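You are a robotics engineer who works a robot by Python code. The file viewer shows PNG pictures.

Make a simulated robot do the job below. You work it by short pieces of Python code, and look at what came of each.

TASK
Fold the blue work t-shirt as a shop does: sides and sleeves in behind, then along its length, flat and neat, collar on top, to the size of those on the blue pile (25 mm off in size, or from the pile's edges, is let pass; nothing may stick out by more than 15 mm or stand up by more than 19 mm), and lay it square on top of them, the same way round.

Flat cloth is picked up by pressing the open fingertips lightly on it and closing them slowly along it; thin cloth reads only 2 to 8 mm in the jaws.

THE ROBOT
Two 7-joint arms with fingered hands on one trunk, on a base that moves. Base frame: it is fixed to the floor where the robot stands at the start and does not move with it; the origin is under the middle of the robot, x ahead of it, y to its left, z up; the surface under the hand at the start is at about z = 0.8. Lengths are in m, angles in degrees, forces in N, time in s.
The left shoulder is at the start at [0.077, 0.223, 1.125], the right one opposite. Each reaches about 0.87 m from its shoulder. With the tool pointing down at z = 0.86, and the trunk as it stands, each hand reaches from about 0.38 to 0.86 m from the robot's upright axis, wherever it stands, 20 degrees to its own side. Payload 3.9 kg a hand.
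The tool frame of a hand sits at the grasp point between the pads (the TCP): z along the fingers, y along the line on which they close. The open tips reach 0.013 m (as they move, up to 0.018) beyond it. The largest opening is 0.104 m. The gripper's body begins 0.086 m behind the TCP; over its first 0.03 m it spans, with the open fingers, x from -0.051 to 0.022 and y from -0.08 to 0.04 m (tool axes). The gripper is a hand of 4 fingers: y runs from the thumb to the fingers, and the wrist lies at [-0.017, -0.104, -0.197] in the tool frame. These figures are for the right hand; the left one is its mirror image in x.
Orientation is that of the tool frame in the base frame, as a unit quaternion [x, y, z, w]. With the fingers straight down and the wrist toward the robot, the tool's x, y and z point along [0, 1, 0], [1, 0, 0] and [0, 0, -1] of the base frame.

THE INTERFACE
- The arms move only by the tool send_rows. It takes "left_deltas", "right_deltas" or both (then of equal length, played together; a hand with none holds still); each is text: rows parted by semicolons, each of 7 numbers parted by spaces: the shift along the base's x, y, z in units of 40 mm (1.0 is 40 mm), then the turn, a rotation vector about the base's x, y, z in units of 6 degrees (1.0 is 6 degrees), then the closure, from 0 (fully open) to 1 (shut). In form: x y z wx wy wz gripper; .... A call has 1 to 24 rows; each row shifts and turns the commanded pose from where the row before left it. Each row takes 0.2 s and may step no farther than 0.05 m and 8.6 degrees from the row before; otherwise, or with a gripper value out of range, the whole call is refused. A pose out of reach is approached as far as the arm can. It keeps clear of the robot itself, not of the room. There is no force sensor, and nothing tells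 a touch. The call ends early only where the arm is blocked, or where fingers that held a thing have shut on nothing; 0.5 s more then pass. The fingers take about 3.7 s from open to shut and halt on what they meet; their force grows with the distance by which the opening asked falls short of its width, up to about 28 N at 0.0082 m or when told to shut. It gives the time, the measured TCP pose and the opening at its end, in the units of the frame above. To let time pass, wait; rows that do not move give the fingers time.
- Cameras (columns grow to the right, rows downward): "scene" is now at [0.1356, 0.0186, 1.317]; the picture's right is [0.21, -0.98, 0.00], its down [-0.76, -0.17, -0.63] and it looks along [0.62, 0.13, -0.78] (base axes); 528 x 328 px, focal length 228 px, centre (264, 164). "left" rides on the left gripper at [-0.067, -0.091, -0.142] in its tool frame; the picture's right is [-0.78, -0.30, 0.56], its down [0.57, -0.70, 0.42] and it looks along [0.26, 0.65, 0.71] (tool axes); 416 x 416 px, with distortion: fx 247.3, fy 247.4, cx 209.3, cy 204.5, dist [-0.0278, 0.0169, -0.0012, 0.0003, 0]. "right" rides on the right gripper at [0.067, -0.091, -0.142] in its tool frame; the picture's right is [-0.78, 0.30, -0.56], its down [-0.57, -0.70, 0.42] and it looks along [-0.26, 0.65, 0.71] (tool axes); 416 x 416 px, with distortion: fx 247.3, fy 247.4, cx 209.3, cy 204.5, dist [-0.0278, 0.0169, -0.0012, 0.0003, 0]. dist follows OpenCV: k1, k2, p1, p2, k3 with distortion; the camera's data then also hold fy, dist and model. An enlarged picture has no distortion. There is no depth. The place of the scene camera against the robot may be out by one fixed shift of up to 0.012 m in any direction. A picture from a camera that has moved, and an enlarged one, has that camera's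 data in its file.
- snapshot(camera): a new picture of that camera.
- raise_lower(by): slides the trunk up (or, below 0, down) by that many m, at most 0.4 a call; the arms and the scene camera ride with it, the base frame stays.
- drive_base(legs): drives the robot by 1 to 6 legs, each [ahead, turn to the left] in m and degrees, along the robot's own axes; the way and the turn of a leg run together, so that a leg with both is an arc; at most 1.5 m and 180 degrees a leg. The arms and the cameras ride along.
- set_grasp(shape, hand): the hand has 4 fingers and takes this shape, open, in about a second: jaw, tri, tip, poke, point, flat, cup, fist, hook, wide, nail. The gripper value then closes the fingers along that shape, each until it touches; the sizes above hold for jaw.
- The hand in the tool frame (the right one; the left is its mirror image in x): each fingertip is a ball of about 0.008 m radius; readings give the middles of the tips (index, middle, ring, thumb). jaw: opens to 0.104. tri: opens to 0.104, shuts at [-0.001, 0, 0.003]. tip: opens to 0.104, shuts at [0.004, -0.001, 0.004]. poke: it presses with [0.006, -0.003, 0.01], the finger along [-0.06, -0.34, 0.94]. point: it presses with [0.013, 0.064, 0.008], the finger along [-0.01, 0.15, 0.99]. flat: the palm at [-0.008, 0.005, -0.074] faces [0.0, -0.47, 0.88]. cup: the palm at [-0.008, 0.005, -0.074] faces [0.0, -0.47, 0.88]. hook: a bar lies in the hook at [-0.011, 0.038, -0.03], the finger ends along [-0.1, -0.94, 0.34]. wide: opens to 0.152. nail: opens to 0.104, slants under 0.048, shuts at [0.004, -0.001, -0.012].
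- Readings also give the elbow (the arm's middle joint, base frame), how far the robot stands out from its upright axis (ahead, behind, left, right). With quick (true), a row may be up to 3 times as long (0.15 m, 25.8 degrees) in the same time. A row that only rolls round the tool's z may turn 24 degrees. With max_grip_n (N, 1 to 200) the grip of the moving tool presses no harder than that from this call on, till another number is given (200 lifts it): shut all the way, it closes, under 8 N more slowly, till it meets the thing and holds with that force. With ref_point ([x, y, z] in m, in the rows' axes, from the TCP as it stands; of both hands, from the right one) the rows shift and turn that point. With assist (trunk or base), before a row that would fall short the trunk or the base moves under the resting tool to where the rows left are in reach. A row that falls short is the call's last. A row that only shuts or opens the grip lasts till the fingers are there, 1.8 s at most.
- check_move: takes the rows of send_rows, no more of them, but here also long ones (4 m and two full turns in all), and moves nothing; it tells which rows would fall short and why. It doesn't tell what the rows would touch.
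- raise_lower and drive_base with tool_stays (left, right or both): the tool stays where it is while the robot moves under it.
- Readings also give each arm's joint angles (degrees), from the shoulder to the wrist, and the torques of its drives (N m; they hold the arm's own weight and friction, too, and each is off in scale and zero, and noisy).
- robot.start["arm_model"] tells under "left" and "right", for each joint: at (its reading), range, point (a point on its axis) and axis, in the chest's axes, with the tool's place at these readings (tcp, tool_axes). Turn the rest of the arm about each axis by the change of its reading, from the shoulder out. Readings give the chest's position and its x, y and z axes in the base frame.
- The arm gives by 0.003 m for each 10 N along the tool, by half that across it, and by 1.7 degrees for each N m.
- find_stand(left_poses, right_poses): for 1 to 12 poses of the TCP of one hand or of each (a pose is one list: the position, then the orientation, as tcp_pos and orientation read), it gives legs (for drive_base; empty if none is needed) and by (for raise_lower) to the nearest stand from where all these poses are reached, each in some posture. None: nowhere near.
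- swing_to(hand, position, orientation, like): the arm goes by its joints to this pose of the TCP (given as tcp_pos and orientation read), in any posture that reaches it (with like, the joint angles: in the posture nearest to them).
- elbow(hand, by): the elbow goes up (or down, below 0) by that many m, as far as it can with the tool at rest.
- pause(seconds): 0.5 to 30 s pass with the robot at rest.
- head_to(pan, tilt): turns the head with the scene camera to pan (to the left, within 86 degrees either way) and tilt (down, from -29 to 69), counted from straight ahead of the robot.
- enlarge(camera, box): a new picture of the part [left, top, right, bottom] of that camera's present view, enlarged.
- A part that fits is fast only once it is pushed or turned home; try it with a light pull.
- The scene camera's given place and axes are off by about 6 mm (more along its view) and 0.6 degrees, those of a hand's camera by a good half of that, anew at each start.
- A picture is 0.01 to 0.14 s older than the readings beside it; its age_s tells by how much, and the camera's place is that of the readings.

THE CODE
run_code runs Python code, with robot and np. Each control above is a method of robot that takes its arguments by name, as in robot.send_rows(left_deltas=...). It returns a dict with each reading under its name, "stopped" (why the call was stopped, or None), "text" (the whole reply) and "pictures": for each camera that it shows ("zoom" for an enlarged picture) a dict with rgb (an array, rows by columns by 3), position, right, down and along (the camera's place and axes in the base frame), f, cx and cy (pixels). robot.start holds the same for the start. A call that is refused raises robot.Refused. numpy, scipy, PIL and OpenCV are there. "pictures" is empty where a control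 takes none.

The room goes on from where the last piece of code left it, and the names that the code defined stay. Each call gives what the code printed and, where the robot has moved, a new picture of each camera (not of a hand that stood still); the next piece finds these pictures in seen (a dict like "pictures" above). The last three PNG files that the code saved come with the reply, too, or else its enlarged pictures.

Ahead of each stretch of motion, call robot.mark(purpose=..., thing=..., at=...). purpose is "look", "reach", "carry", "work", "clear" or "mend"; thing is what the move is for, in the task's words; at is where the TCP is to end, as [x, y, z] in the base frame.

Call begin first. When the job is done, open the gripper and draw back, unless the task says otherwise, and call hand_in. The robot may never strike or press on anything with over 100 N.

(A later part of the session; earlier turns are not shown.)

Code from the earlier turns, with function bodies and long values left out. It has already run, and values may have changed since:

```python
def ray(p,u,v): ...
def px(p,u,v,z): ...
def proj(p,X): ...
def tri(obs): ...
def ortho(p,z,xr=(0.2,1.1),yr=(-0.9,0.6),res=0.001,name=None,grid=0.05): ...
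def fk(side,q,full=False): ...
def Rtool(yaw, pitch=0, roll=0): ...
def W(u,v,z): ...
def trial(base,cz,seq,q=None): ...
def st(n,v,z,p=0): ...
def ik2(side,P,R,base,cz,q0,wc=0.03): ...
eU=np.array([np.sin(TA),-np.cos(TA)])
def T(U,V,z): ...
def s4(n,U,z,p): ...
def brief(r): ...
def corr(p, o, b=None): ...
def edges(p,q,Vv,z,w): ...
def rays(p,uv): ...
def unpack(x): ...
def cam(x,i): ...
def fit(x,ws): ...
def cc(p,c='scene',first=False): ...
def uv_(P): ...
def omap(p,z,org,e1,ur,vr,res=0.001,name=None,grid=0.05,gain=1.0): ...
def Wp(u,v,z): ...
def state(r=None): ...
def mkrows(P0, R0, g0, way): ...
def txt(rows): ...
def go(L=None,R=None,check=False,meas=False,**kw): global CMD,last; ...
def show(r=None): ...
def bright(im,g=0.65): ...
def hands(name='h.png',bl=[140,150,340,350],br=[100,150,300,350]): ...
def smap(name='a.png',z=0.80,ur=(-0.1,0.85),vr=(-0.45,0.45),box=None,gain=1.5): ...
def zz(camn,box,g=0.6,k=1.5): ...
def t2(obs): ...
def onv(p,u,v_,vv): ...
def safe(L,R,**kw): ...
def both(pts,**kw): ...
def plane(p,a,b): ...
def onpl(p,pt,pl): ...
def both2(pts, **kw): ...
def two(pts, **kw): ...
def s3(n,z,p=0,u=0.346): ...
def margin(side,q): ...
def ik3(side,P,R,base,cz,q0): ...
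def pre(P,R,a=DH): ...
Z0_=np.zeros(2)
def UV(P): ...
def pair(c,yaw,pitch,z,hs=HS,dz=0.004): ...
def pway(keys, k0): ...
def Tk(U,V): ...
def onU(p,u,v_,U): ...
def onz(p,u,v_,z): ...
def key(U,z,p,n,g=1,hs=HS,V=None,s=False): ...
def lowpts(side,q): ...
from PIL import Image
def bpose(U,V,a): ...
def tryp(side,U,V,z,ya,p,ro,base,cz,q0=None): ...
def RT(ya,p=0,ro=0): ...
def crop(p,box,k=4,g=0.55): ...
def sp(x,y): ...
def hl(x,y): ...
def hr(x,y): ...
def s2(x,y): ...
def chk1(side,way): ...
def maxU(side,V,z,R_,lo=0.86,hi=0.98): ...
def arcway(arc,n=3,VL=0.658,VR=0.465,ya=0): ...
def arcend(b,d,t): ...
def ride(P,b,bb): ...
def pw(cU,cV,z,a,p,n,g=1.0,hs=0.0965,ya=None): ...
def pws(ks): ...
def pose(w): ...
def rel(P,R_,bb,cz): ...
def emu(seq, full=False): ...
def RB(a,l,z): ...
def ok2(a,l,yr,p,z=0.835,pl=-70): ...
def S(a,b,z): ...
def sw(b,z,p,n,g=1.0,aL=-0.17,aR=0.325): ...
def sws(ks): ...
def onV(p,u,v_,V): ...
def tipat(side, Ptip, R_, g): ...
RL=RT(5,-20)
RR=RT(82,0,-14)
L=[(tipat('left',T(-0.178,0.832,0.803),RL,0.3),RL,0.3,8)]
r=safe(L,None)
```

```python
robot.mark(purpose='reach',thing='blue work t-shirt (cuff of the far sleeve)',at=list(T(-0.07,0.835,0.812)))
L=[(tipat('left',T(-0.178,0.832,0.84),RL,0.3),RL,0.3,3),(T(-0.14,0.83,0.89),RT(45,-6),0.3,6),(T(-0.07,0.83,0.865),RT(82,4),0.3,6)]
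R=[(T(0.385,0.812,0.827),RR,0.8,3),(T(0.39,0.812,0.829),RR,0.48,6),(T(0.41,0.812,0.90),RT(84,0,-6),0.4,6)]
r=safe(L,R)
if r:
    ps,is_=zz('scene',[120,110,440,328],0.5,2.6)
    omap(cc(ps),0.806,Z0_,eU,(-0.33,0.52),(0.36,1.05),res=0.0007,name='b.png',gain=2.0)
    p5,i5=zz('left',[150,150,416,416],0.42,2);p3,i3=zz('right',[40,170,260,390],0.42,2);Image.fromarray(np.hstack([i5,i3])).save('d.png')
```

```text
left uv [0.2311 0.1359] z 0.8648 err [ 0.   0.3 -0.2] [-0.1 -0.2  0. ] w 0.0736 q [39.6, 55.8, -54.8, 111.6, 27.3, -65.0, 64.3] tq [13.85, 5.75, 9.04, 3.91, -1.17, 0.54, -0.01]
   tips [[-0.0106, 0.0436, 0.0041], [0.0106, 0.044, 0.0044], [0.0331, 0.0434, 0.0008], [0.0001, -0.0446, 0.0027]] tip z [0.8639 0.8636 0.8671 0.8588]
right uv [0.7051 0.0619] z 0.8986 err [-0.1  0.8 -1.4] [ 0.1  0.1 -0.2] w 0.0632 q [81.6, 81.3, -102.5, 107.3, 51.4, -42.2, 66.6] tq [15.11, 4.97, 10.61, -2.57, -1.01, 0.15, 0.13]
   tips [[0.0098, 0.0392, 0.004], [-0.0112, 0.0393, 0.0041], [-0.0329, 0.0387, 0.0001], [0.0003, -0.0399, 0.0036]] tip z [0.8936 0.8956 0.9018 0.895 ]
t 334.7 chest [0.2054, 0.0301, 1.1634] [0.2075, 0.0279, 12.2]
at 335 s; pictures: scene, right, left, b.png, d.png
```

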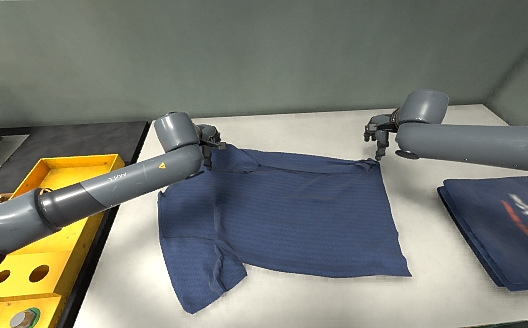

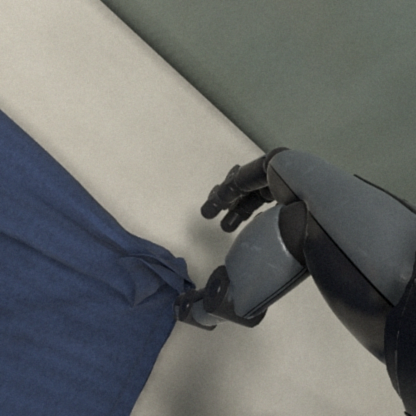

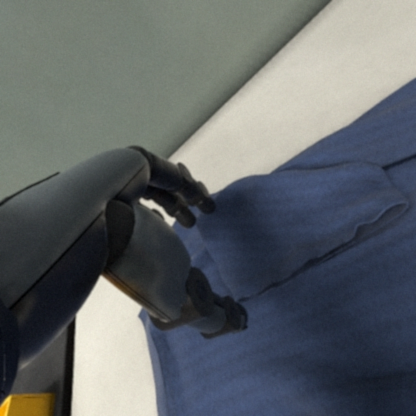

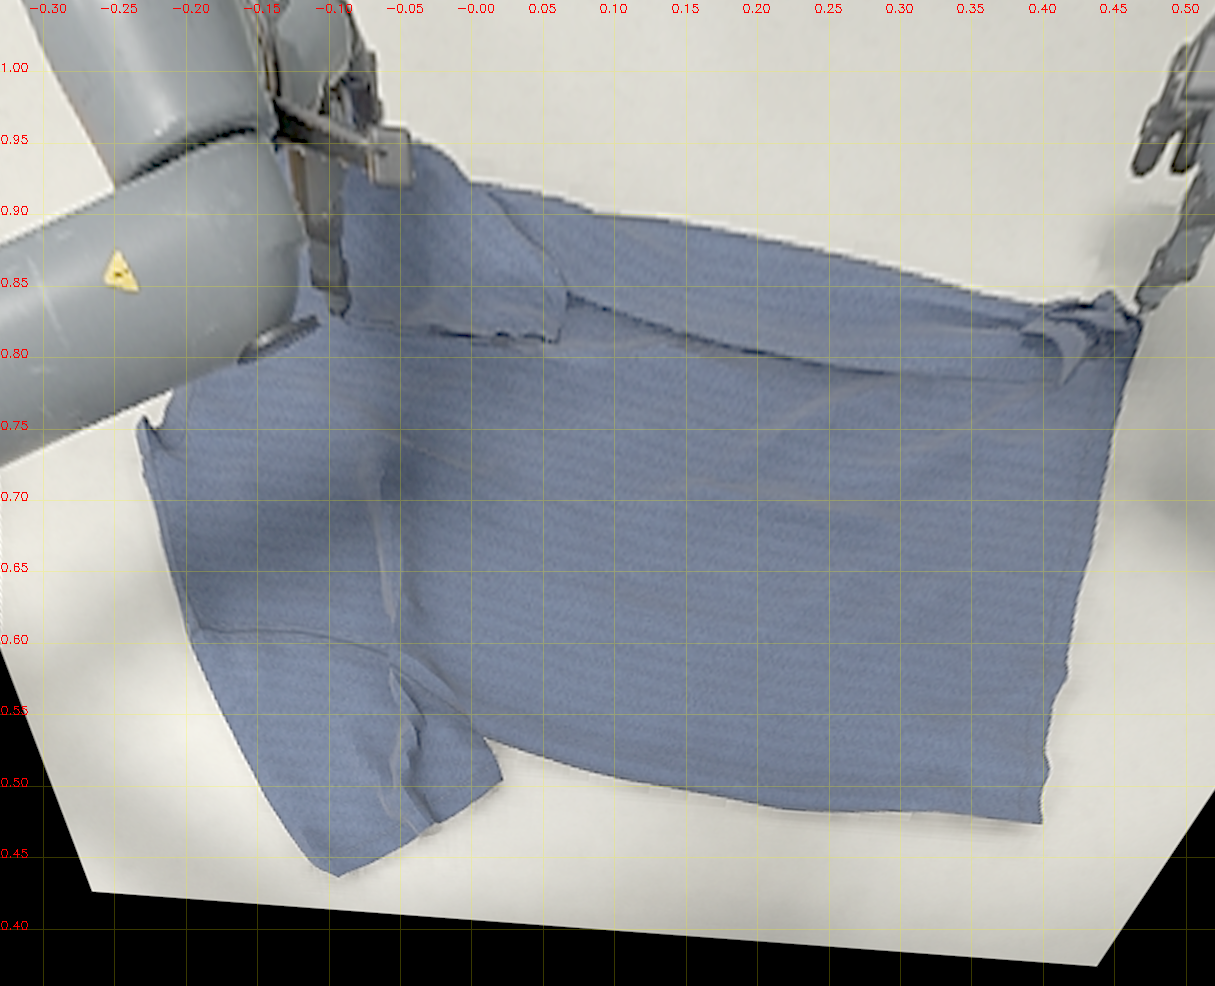

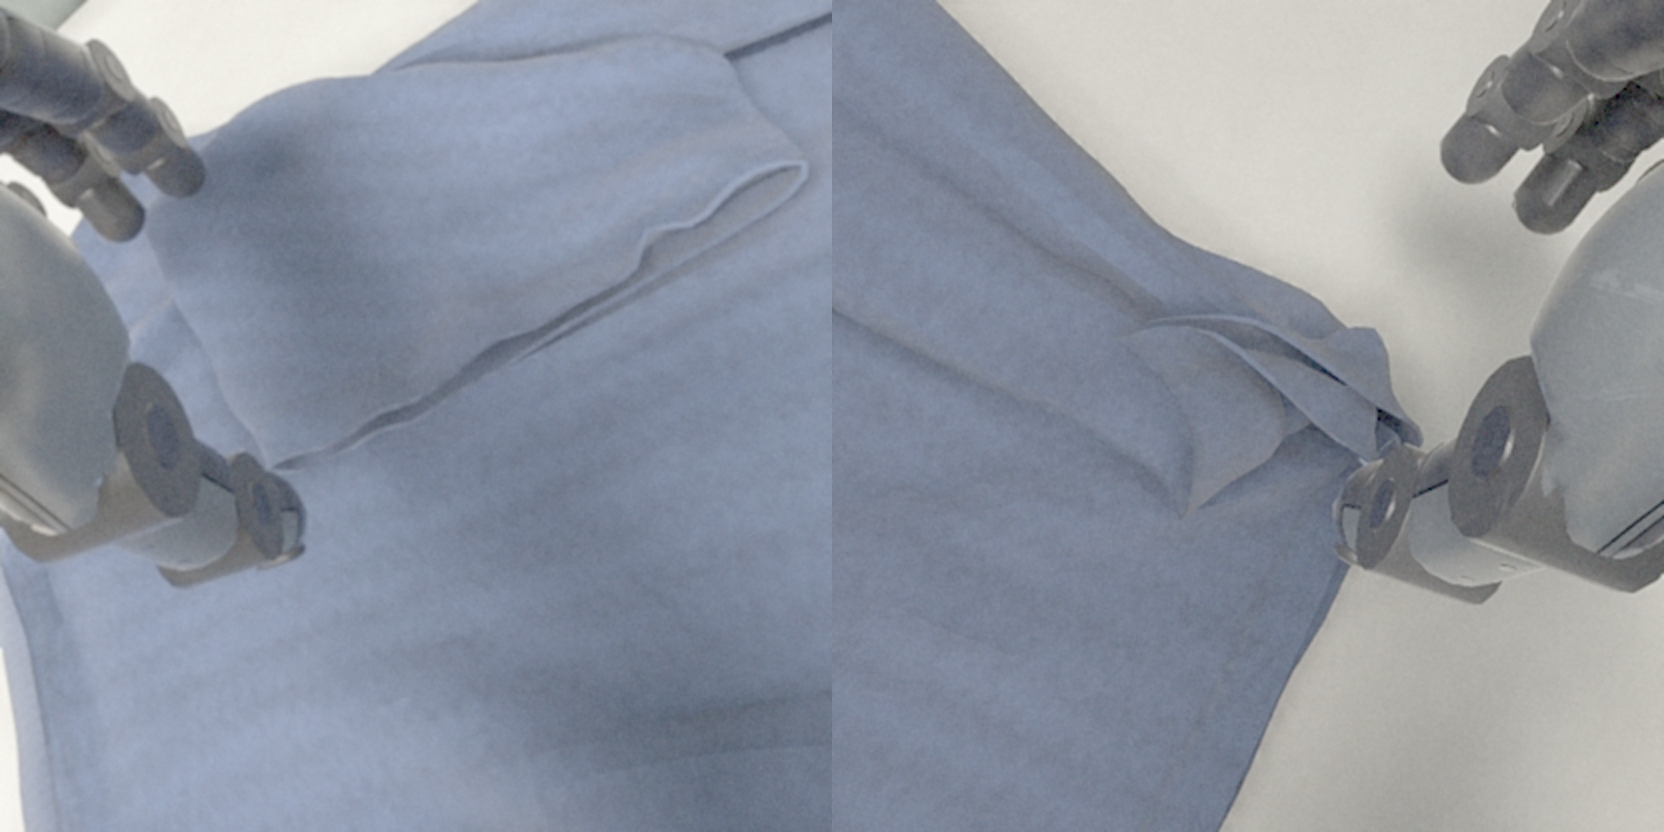

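```python
c5=cc(p5,'left');print([onz(c5,x/2,y/2,0.81) for x,y in((272,468),(400,425),(520,357),(805,165))])
def thumbat(Pt,R_,g): return np.array(Pt)-R_@np.array([0,-(0.06-0.051*g),0.003])
RLc=RT(84,4);RRs=RT(170,-20)
L=[(thumbat(T(-0.066,0.806,0.83),RLc,0.42),RLc,0.42,5),(thumbat(T(-0.066,0.806,0.8045),RLc,0.42),RLc,0.42,6),(thumbat(T(-0.066,0.806,0.8045),RLc,0.42),RLc,0.42,3)]
R=[(T(0.40,0.805,0.90),RT(125,-8),0.35,5),(tipat('right',T(0.345,0.812,0.86),RRs,0.3),RRs,0.3,6),(tipat('right',T(0.345,0.812,0.8155),RRs,0.3),RRs,0.3,3)]
r=safe(L,R)
if r:
    a,b=hands('h.png',bl=[150,150,370,370],br=[70,140,290,360])
```

```text
[array([-0.0963,  0.821 ,  0.81  ]), array([-0.0598,  0.8092,  0.81  ]), array([-0.0255,  0.8049,  0.81  ]), array([0.0505, 0.8012, 0.81  ])]
left uv [0.2402 0.15  ] z 0.8121 err [0.7 1.1 1.9] [0.1 0.1 0.1] w 0.0596 q [38.6, 49.2, -58.1, 102.0, 21.6, -61.4, 66.1] tq [11.79, 4.7, 6.73, 3.0, -0.89, 0.1, -0.02]
   tips [[-0.0101, 0.0378, 0.0042], [0.0112, 0.0378, 0.0038], [0.0334, 0.0386, 0.0003], [0.0, -0.0388, 0.0036]] tip z [0.8105 0.8109 0.8145 0.8059]
right uv [0.6758 0.0466] z 0.8337 err [-0.9  0.7 -0.7] [ 0.   0.1 -0. ] w 0.0736 q [77.2, 61.3, -90.6, 76.5, 114.7, -61.1, -62.8] tq [17.51, 6.39, 8.71, -1.8, -0.55, 0.08, 0.06]
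   tips [[0.0111, 0.0442, 0.004], [-0.0114, 0.0434, 0.0041], [-0.0334, 0.0436, 0.0011], [0.0, -0.0448, 0.0028]] tip z [0.8149 0.815  0.8177 0.8464]
t 338.0 chest [0.2047, 0.0296, 1.1638] [0.2075, 0.0279, 12.1]
at 338 s; pictures: scene, right, left, h.png
```

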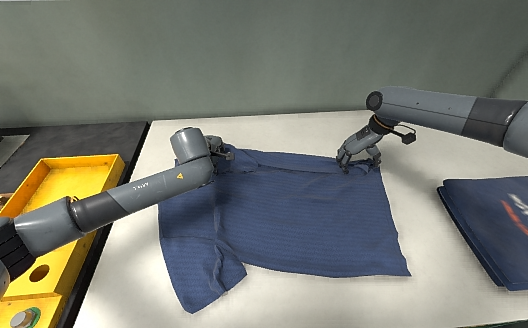

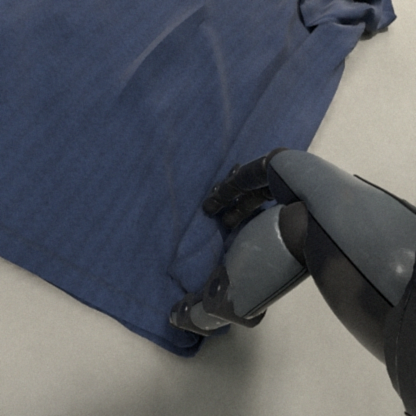

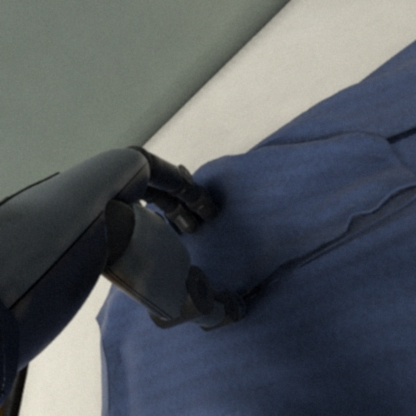

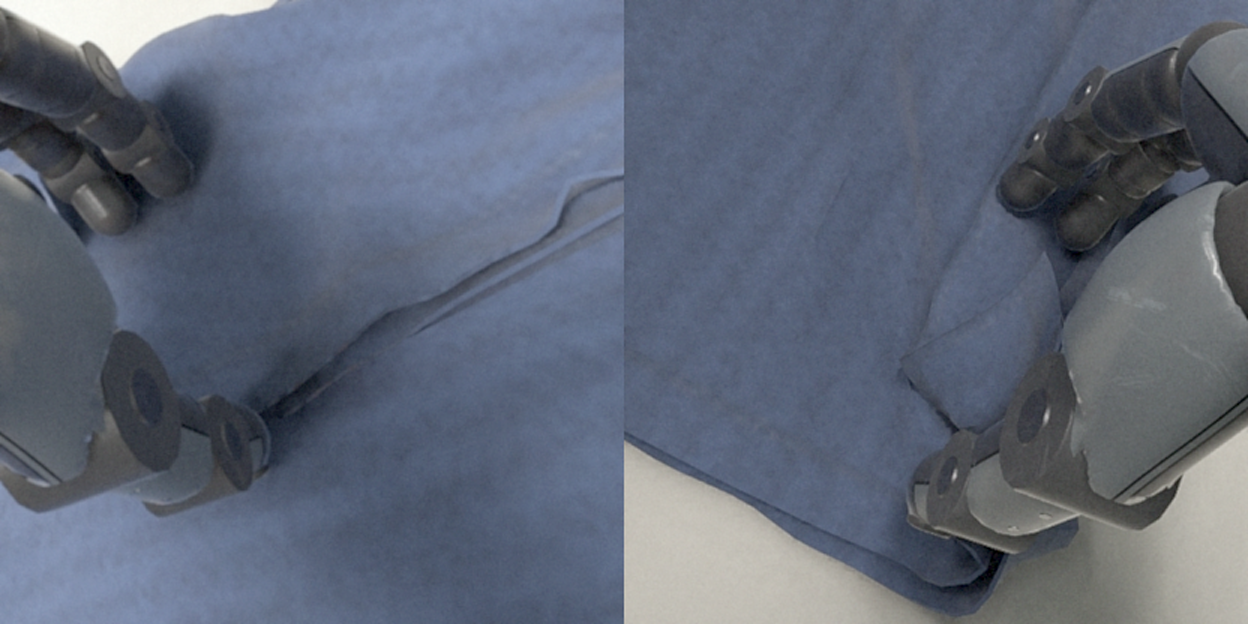

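```python
Pt=T(-0.066,0.806,0.8052)
L=[(thumbat(Pt,RT(84,6),0.7),RT(84,6),0.7,7),(thumbat(Pt,RT(84,10),0.94),RT(84,10),1.0,7),(thumbat(Pt,RT(84,10),0.94),RT(84,10),1.0,1)]
R=[(tipat('right',T(0.40,0.805,0.8155),RRs,0.3),RRs,0.3,5),(tipat('right',T(0.455,0.79,0.8155),RRs,0.3),RRs,0.3,6),(tipat('right',T(0.465,0.785,0.86),RRs,0.3),RRs,0.3,4)]
r=safe(L,R)
if r:
    a,b=hands('h.png',bl=[150,150,370,370],br=[70,110,290,330])
    ps,is_=zz('scene',[300,120,440,210],0.45,2);Image.fromarray(is_).save('d.png')
```

```text
left uv [0.2338 0.1236] z 0.8099 err [ 0.5  1.5 -0.3] [-0.1 -0.   0.1] w 0.0132 q [32.2, 52.6, -58.7, 109.0, 9.3, -59.6, 73.4] tq [12.12, 4.61, 7.51, 4.14, -0.87, 0.1, 0.04]
   tips [[-0.0076, 0.0156, 0.0044], [0.011, 0.0158, 0.0033], [0.0302, 0.0114, -0.0004], [-0.0024, -0.0004, -0.0016]] tip z [0.8083 0.8094 0.8122 0.8114]
right uv [0.7925 0.0066] z 0.8769 err [ 0.2  0.5 -2. ] [-0.1  0.1 -0. ] w 0.0736 q [76.7, 71.3, -88.3, 70.5, 119.9, -70.1, -77.4] tq [18.37, 6.53, 9.1, -2.86, -0.54, -0.13, 0.12]
   tips [[0.0107, 0.043, 0.0043], [-0.0106, 0.044, 0.0039], [-0.0334, 0.0436, 0.0011], [0.0, -0.0448, 0.0028]] tip z [0.8581 0.8581 0.8609 0.8896]
t 341.8 chest [0.2054, 0.0295, 1.163] [0.2075, 0.0279, 12.1]
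at 342 s; pictures: scene, right, left, h.png, d.png
```

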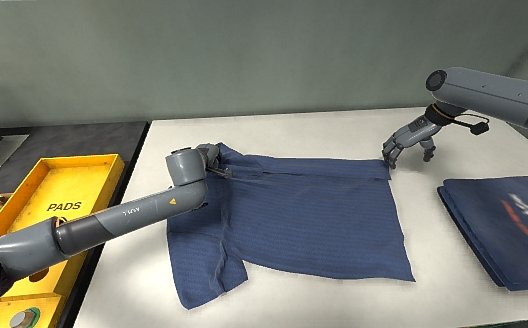

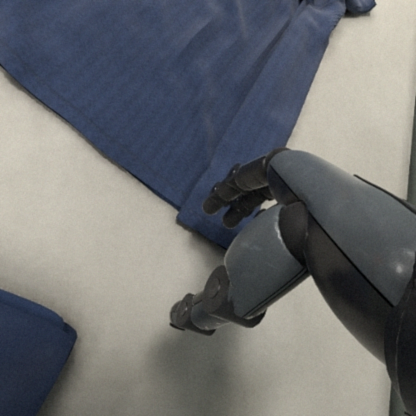

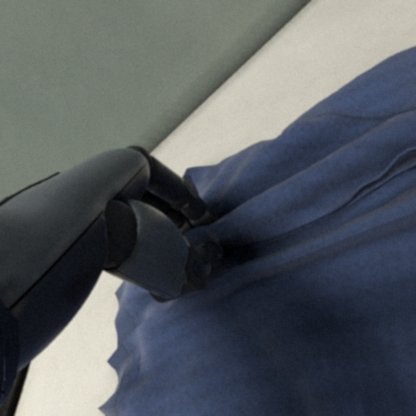

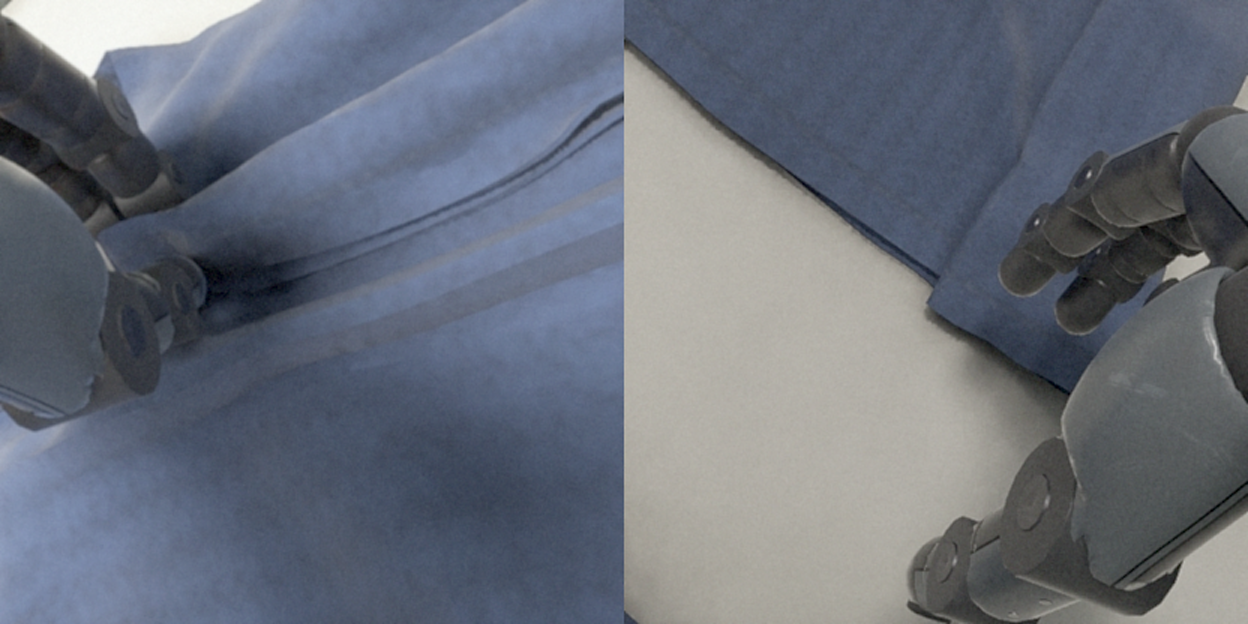

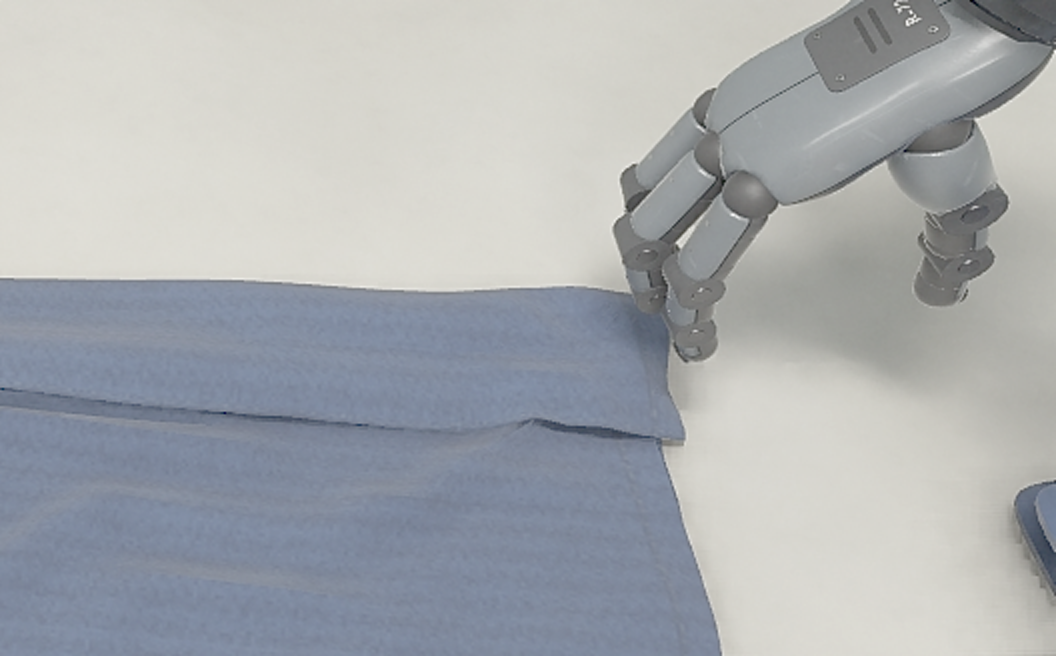

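```python
robot.mark(purpose='work',thing='blue work t-shirt (fold the far sleeve in)',at=list(T(-0.07,0.69,0.82)))
r=safe([(T(-0.065,0.825,0.865),RT(84,10),1.0,5)],None)
if r:
    p5,i5=zz('left',[100,130,416,416],0.42,2);Image.fromarray(i5).save('h.png')
    ps,is_=zz('scene',[150,120,300,240],0.45,2);Image.fromarray(is_).save('d.png')
```

```text
left uv [0.235  0.1312] z 0.865 err [0.7 1.  0. ] [ 0.   0.1 -0. ] w 0.012 q [35.8, 55.0, -54.9, 113.8, 16.7, -64.9, 69.8] tq [13.58, 4.7, 8.61, 4.11, -1.34, 0.34, 0.07]
   tips [[-0.0086, 0.0172, 0.0042], [0.0104, 0.0151, 0.0043], [0.0302, 0.0114, -0.0004], [-0.0025, 0.0011, -0.002]] tip z [0.8638 0.8634 0.8674 0.8672]
right uv [0.7924 0.0066] z 0.8773 err [ 0.1  0.6 -1.6] [-0.1  0.2 -0. ] w 0.0736 q [76.7, 71.4, -88.3, 70.7, 119.9, -70.1, -77.4] tq [17.24, 6.6, 9.29, -2.71, -0.52, -0.03, 0.06]
   tips [[0.0107, 0.043, 0.0043], [-0.0106, 0.044, 0.0039], [-0.0334, 0.0436, 0.0011], [0.0, -0.0448, 0.0028]] tip z [0.8585 0.8585 0.8612 0.89  ]
t 343.2 chest [0.2057, 0.0295, 1.1629] [0.2075, 0.0279, 12.2]
at 344 s; pictures: scene, left, h.png, d.png
```

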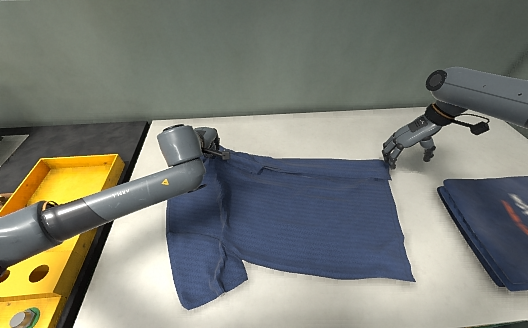

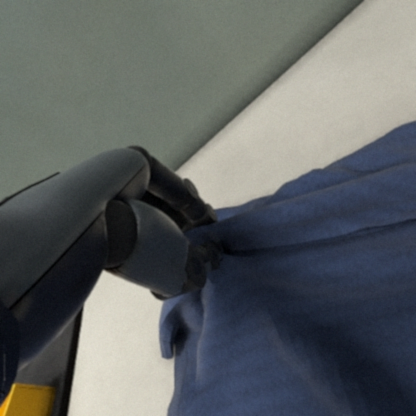

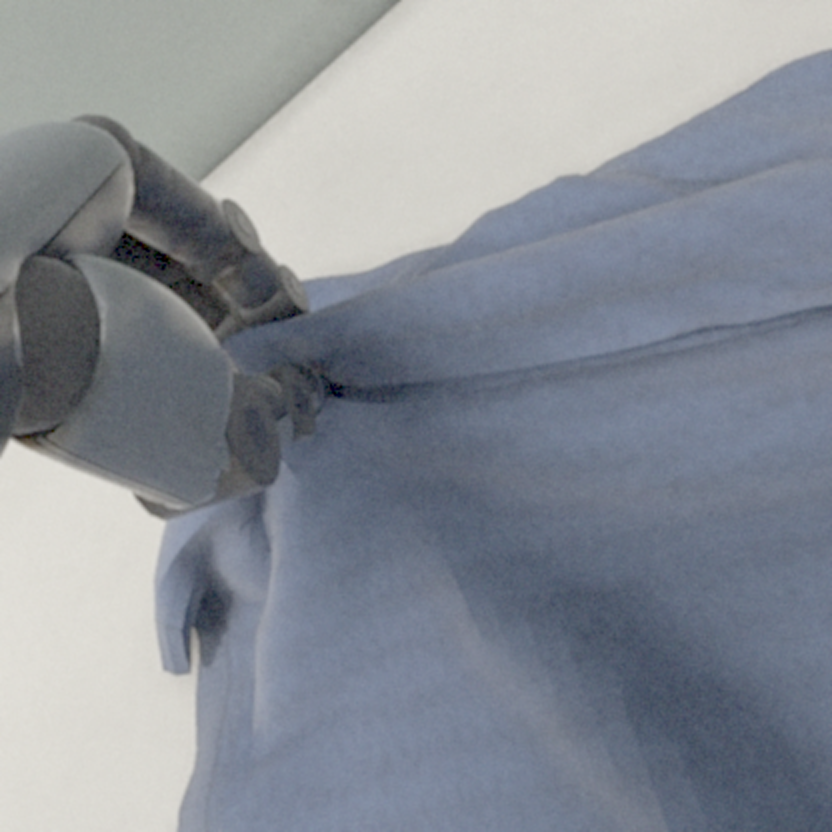

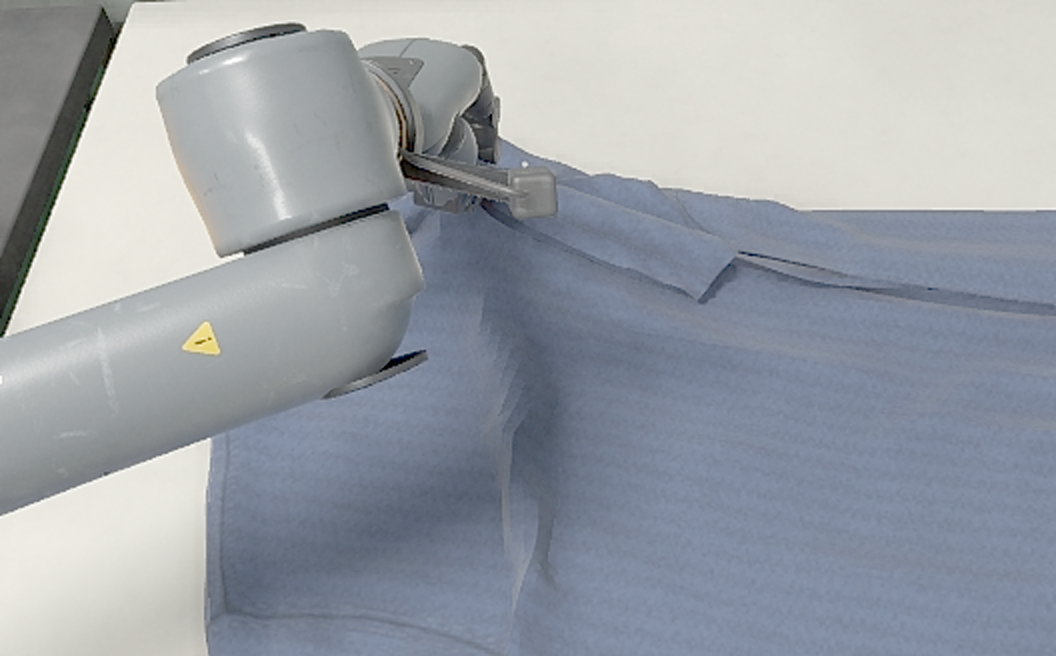

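```python
robot.mark(purpose='mend',thing='blue work t-shirt (hold the back panel down)',at=list(T(0.02,0.64,0.825)))
RRa=RT(150,-15)
R=[(T(0.40,0.72,0.91),RT(162,-18),0.5,4),(T(0.12,0.645,0.90),RT(152,-15),0.6,8),(tipat('right',T(0.0,0.655,0.84),RRa,0.6),RRa,0.6,4),(tipat('right',T(-0.005,0.655,0.809),RRa,0.6),RRa,0.6,5)]
r=safe(None,R)
```

```text
left uv [0.235  0.1305] z 0.865 err [-0.   0.7  0. ] [ 0.   0.1 -0. ] w 0.0108 q [36.3, 55.4, -55.7, 113.7, 16.7, -64.5, 70.5] tq [13.33, 4.67, 8.78, 4.29, -1.31, 0.38, 0.07]
   tips [[-0.0086, 0.0172, 0.0042], [0.0109, 0.0153, 0.0041], [0.0299, 0.0102, 0.0002], [-0.0021, 0.0006, -0.002]] tip z [0.8638 0.8636 0.8666 0.8671]
right uv [ 0.2882 -0.069 ] z 0.8223 err [0.5 2.4 2. ] [ 0.4 -0.1  0.3] w 0.0412 q [82.5, 41.5, -98.8, 118.4, 61.2, -47.3, 39.2] tq [11.53, 3.2, 5.98, 0.76, -0.42, -0.07, 0.06]
   tips [[0.0092, 0.0256, 0.0029], [-0.0107, 0.027, 0.0031], [-0.0313, 0.029, 0.0011], [-0.0002, -0.0295, 0.0032]] tip z [0.8131 0.8125 0.8139 0.8266]
t 348.4 chest [0.2049, 0.0297, 1.1641] [0.2076, 0.0279, 12.2]
at 348 s; pictures: scene, right
```

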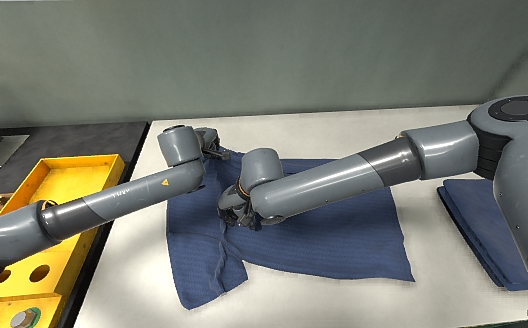

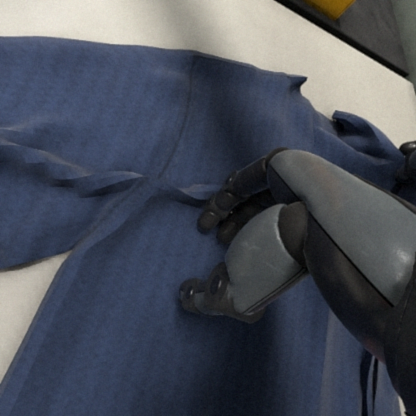

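```python
r=safe([(T(-0.065,0.825,0.865),RT(84,10),1.0,2),(T(-0.075,0.875,0.875),RT(84,10),1.0,10)],None,max_grip_n=2.5)
if r:
    p5,i5=zz('left',[100,130,416,416],0.42,2);p3,i3=zz('right',[276,60,416,230],0.42,2);Image.fromarray(np.hstack([i5,i3])).save('h.png')
    ps,is_=zz('scene',[150,110,300,230],0.45,2);Image.fromarray(is_).save('d.png')
```

```text
left uv [0.2313 0.1819] z 0.8749 err [ 0.7  0.7 -0.1] [ 0.1 -0.   0. ] w 0.0064 q [41.2, 52.7, -54.6, 104.1, 22.1, -60.7, 65.0] tq [14.84, 4.94, 8.83, 3.92, -1.29, 0.45, 0.02]
   tips [[-0.0082, 0.0123, 0.0038], [0.0113, 0.0136, 0.0031], [0.0298, 0.0079, -0.0006], [0.0005, -0.0078, 0.0021]] tip z [0.8733 0.8742 0.8769 0.8715]
right uv [ 0.2887 -0.0694] z 0.8233 err [0.3 1.8 3. ] [ 0.6 -0.1  0.3] w 0.0412 q [82.5, 41.7, -98.8, 118.7, 61.1, -47.2, 39.3] tq [11.7, 2.7, 5.64, 0.27, -0.4, -0.02, 0.06]
   tips [[0.0096, 0.0284, 0.0042], [-0.0115, 0.0292, 0.0037], [-0.0313, 0.029, 0.0011], [-0.0002, -0.0295, 0.0032]] tip z [0.8122 0.8125 0.815  0.8275]
t 351.9 chest [0.2046, 0.0289, 1.1641] [0.2075, 0.0279, 12.2]
at 352 s; pictures: scene, left, h.png, d.png
```

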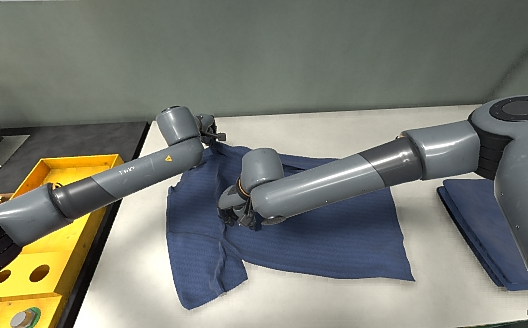

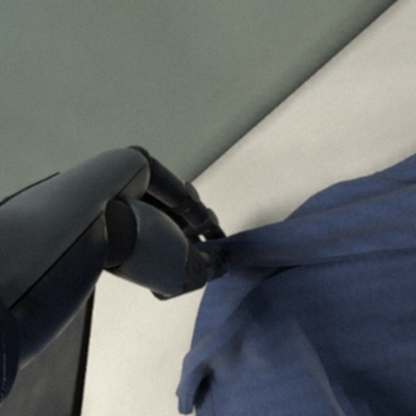

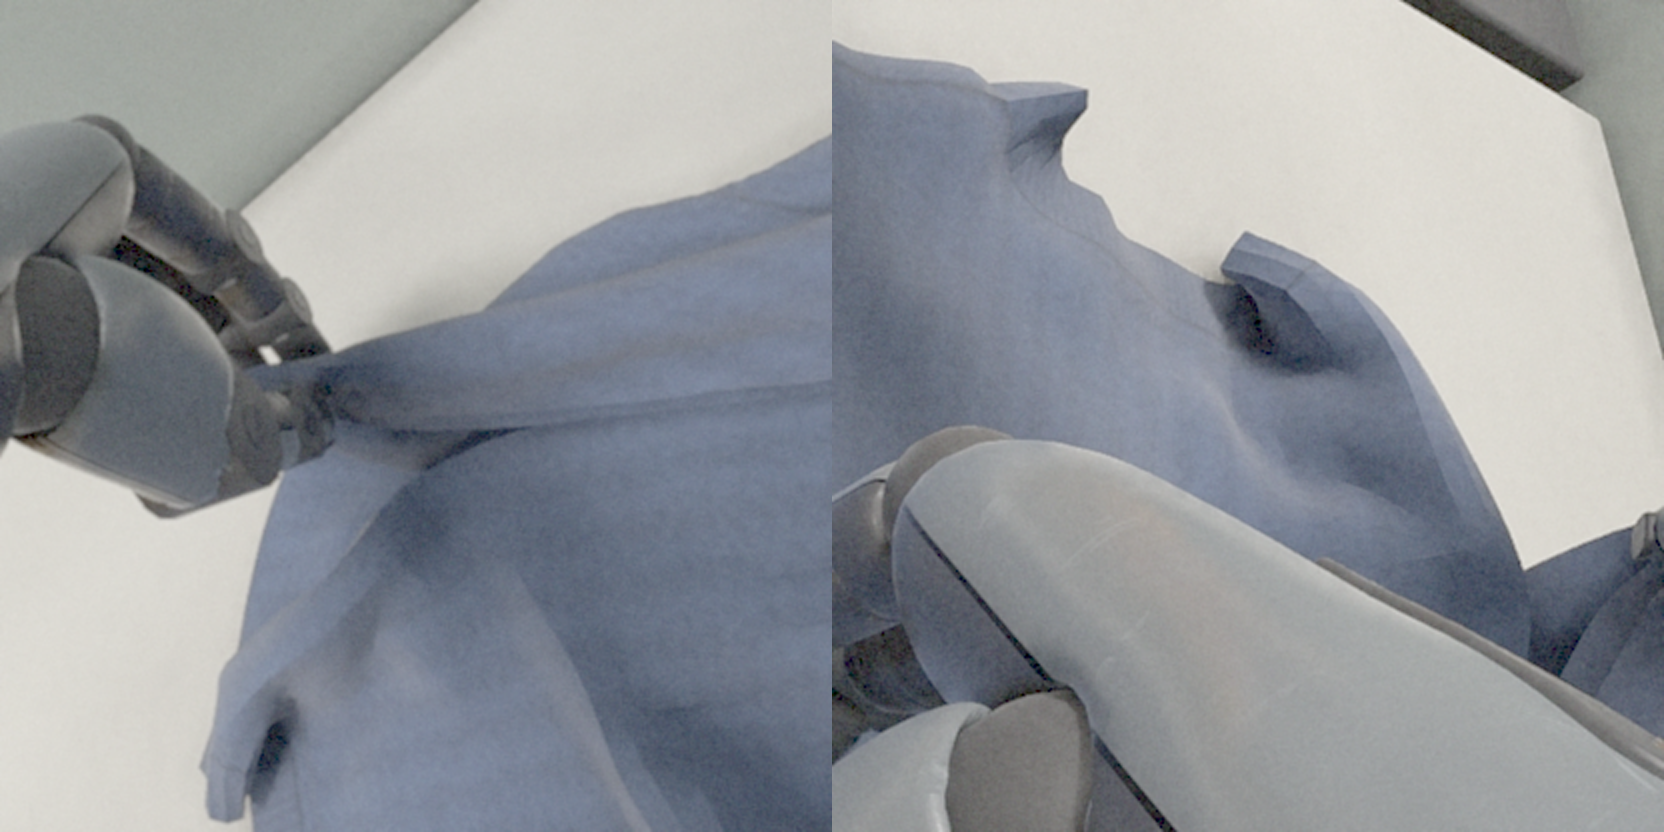

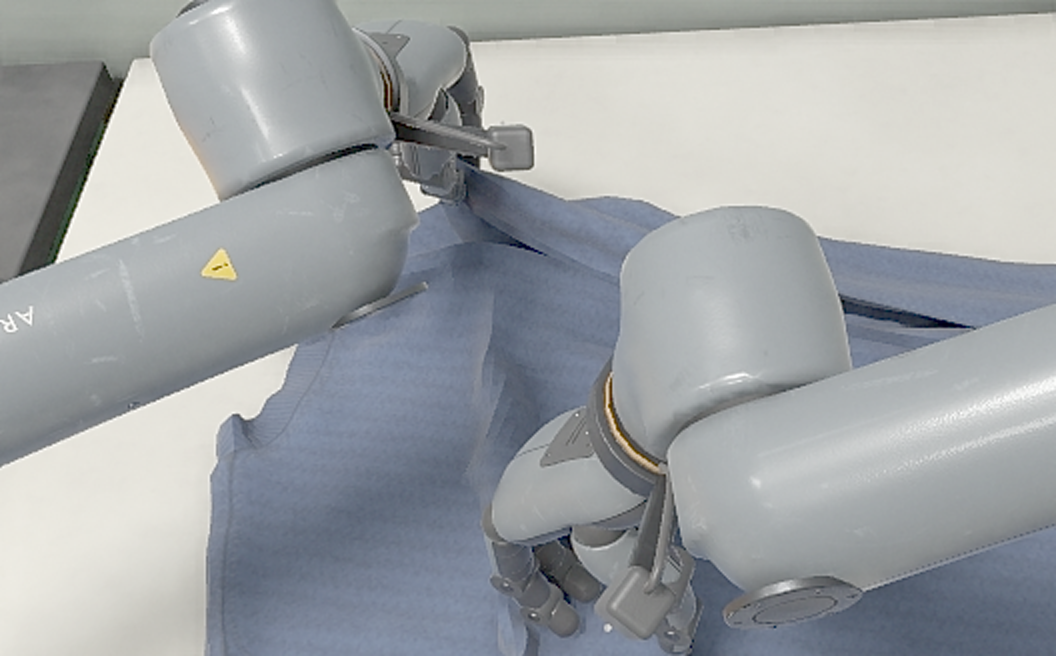

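```python
robot.mark(purpose='work',thing='blue work t-shirt (spread the far sleeve, then fold it in)',at=list(T(-0.07,1.01,0.97)))
r=safe([(T(-0.075,0.878,0.878),RT(84,10),1.0,2),(T(-0.07,0.95,0.93),RT(84,12),1.0,4),(T(-0.07,1.01,0.955),RT(84,15),1.0,5)],None,max_grip_n=200)
if r:
    p5,i5=zz('left',[100,130,416,416],0.42,2);p3,i3=zz('right',[216,60,416,260],0.42,2);Image.fromarray(np.hstack([i5,i3])).save('h.png')
    ps,is_=zz('scene',[140,80,300,230],0.45,2);Image.fromarray(is_).save('d.png')
```

```text
left uv [0.2521 0.3153] z 0.9545 err [ 0.6  0.6 -0.5] [ 0.1  0.2 -0. ] w 0.0036 q [59.7, 41.4, -54.4, 74.6, 32.4, -52.8, 51.5] tq [19.79, 5.6, 8.69, 3.18, -1.28, 0.72, 0.11]
   tips [[-0.0077, 0.0113, 0.0042], [0.0113, 0.0097, 0.0034], [0.03, 0.0064, -0.0001], [0.0012, -0.0012, 0.0008]] tip z [0.9533 0.9537 0.9563 0.9534]
right uv [ 0.2886 -0.0694] z 0.8231 err [0.3 1.9 2.8] [ 0.6 -0.1  0.3] w 0.0424 q [82.4, 41.6, -98.8, 118.6, 61.0, -47.1, 39.3] tq [11.46, 2.73, 5.64, -0.14, -0.4, -0.02, 0.04]
   tips [[0.0091, 0.029, 0.0048], [-0.0115, 0.0292, 0.0037], [-0.0313, 0.029, 0.0011], [-0.0002, -0.0295, 0.0032]] tip z [0.8113 0.8123 0.8148 0.8273]
t 354.6 chest [0.2048, 0.0288, 1.1648] [0.2075, 0.0279, 12.2]
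at 355 s; pictures: scene, left, h.png, d.png
```

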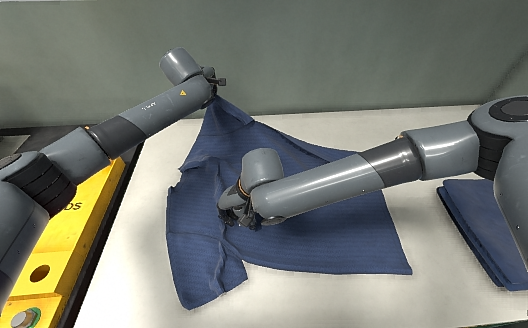

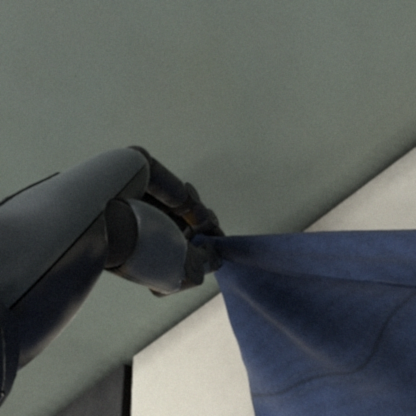

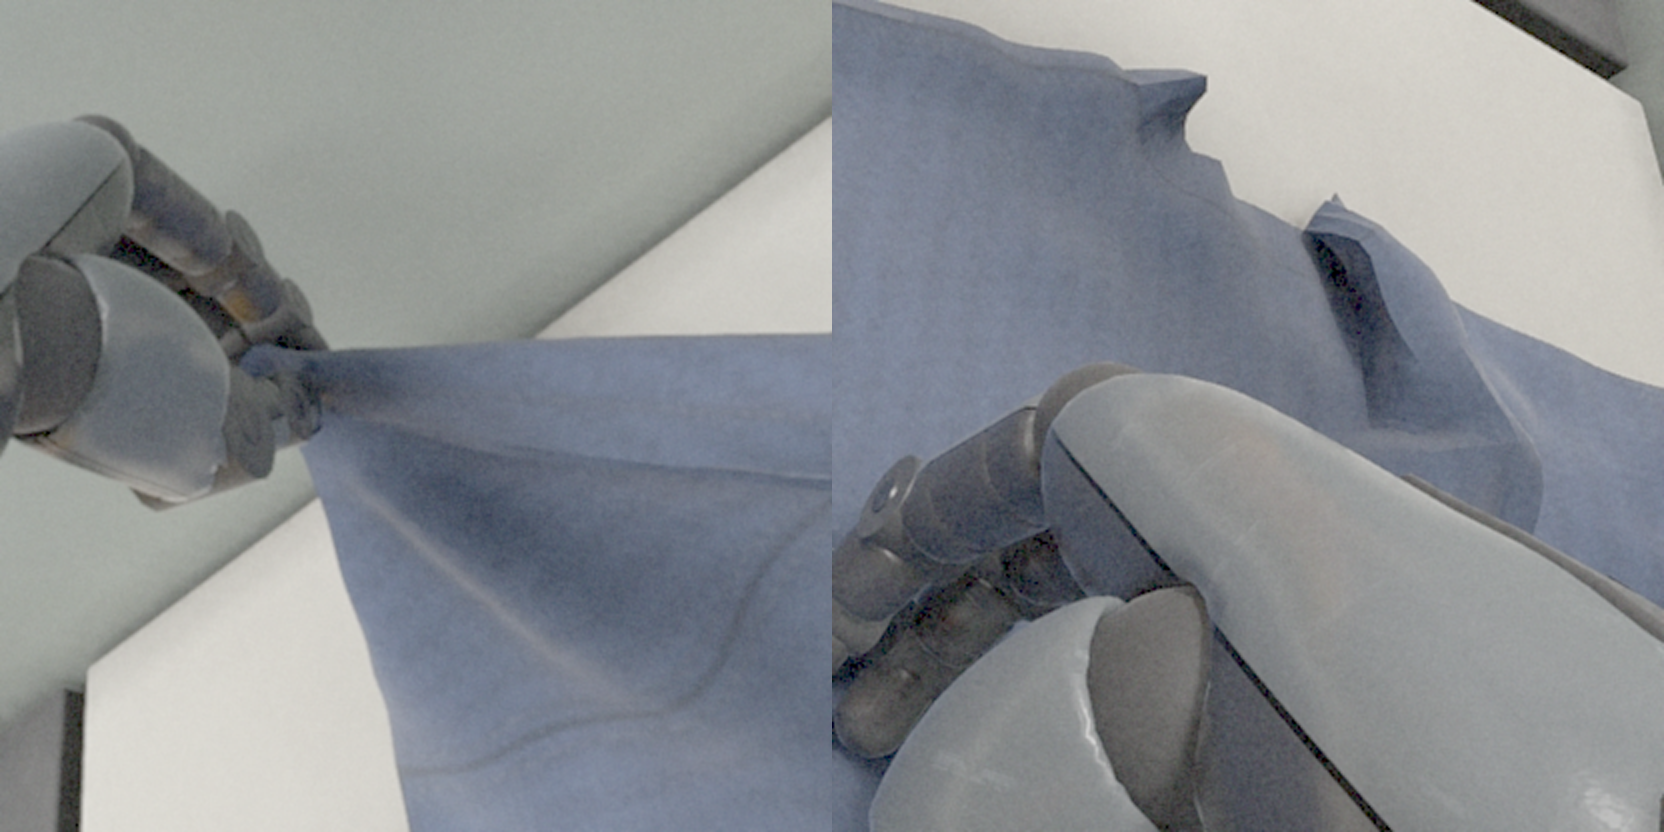

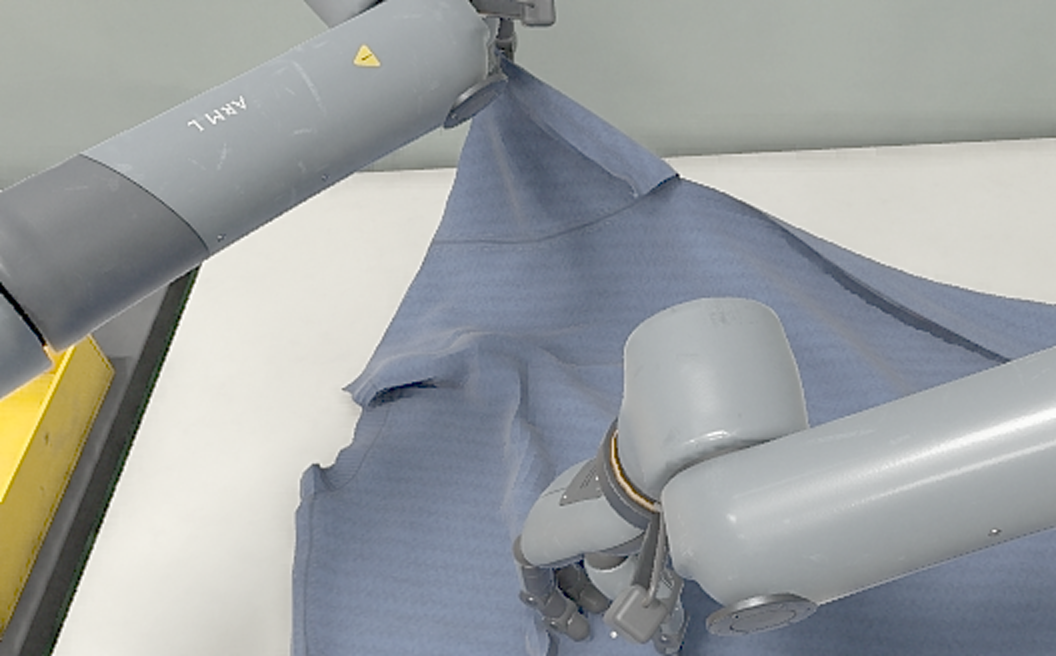

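```python
r=safe([(T(-0.10,1.045,0.985),RT(84,18),1.0,6)],None)
if r:
    p3,i3=zz('right',[216,60,416,260],0.42,2);Image.fromarray(i3).save('h.png')
    ps,is_=zz('scene',[120,60,440,328],0.45,2.6);Image.fromarray(is_).save('d.png')
```

```text
left uv [0.2259 0.354 ] z 0.9848 err [ 0.7  1.2 -0.2] [-0.2 -0.1 -0. ] w 0.0036 q [62.8, 41.5, -52.9, 67.1, 35.7, -47.4, 45.9] tq [20.13, 6.99, 8.09, 3.37, -1.29, 0.81, 0.08]
   tips [[-0.0077, 0.0113, 0.0042], [0.0113, 0.0097, 0.0034], [0.03, 0.0064, -0.0001], [0.0012, -0.0012, 0.0008]] tip z [0.9843 0.9845 0.9868 0.9837]
right uv [ 0.2883 -0.0693] z 0.8233 err [0.3 2.2 3. ] [ 0.6 -0.1  0.3] w 0.0416 q [82.4, 41.7, -98.8, 118.6, 61.0, -47.1, 39.3] tq [11.35, 2.87, 5.38, -0.07, -0.37, -0.1, 0.04]
   tips [[0.0088, 0.0281, 0.0032], [-0.0115, 0.0292, 0.0037], [-0.0313, 0.029, 0.0011], [-0.0002, -0.0295, 0.0032]] tip z [0.8132 0.8125 0.815  0.8275]
t 356.7 chest [0.2047, 0.029, 1.1648] [0.2075, 0.0279, 12.2]
at 357 s; pictures: scene, left, h.png, d.png
```

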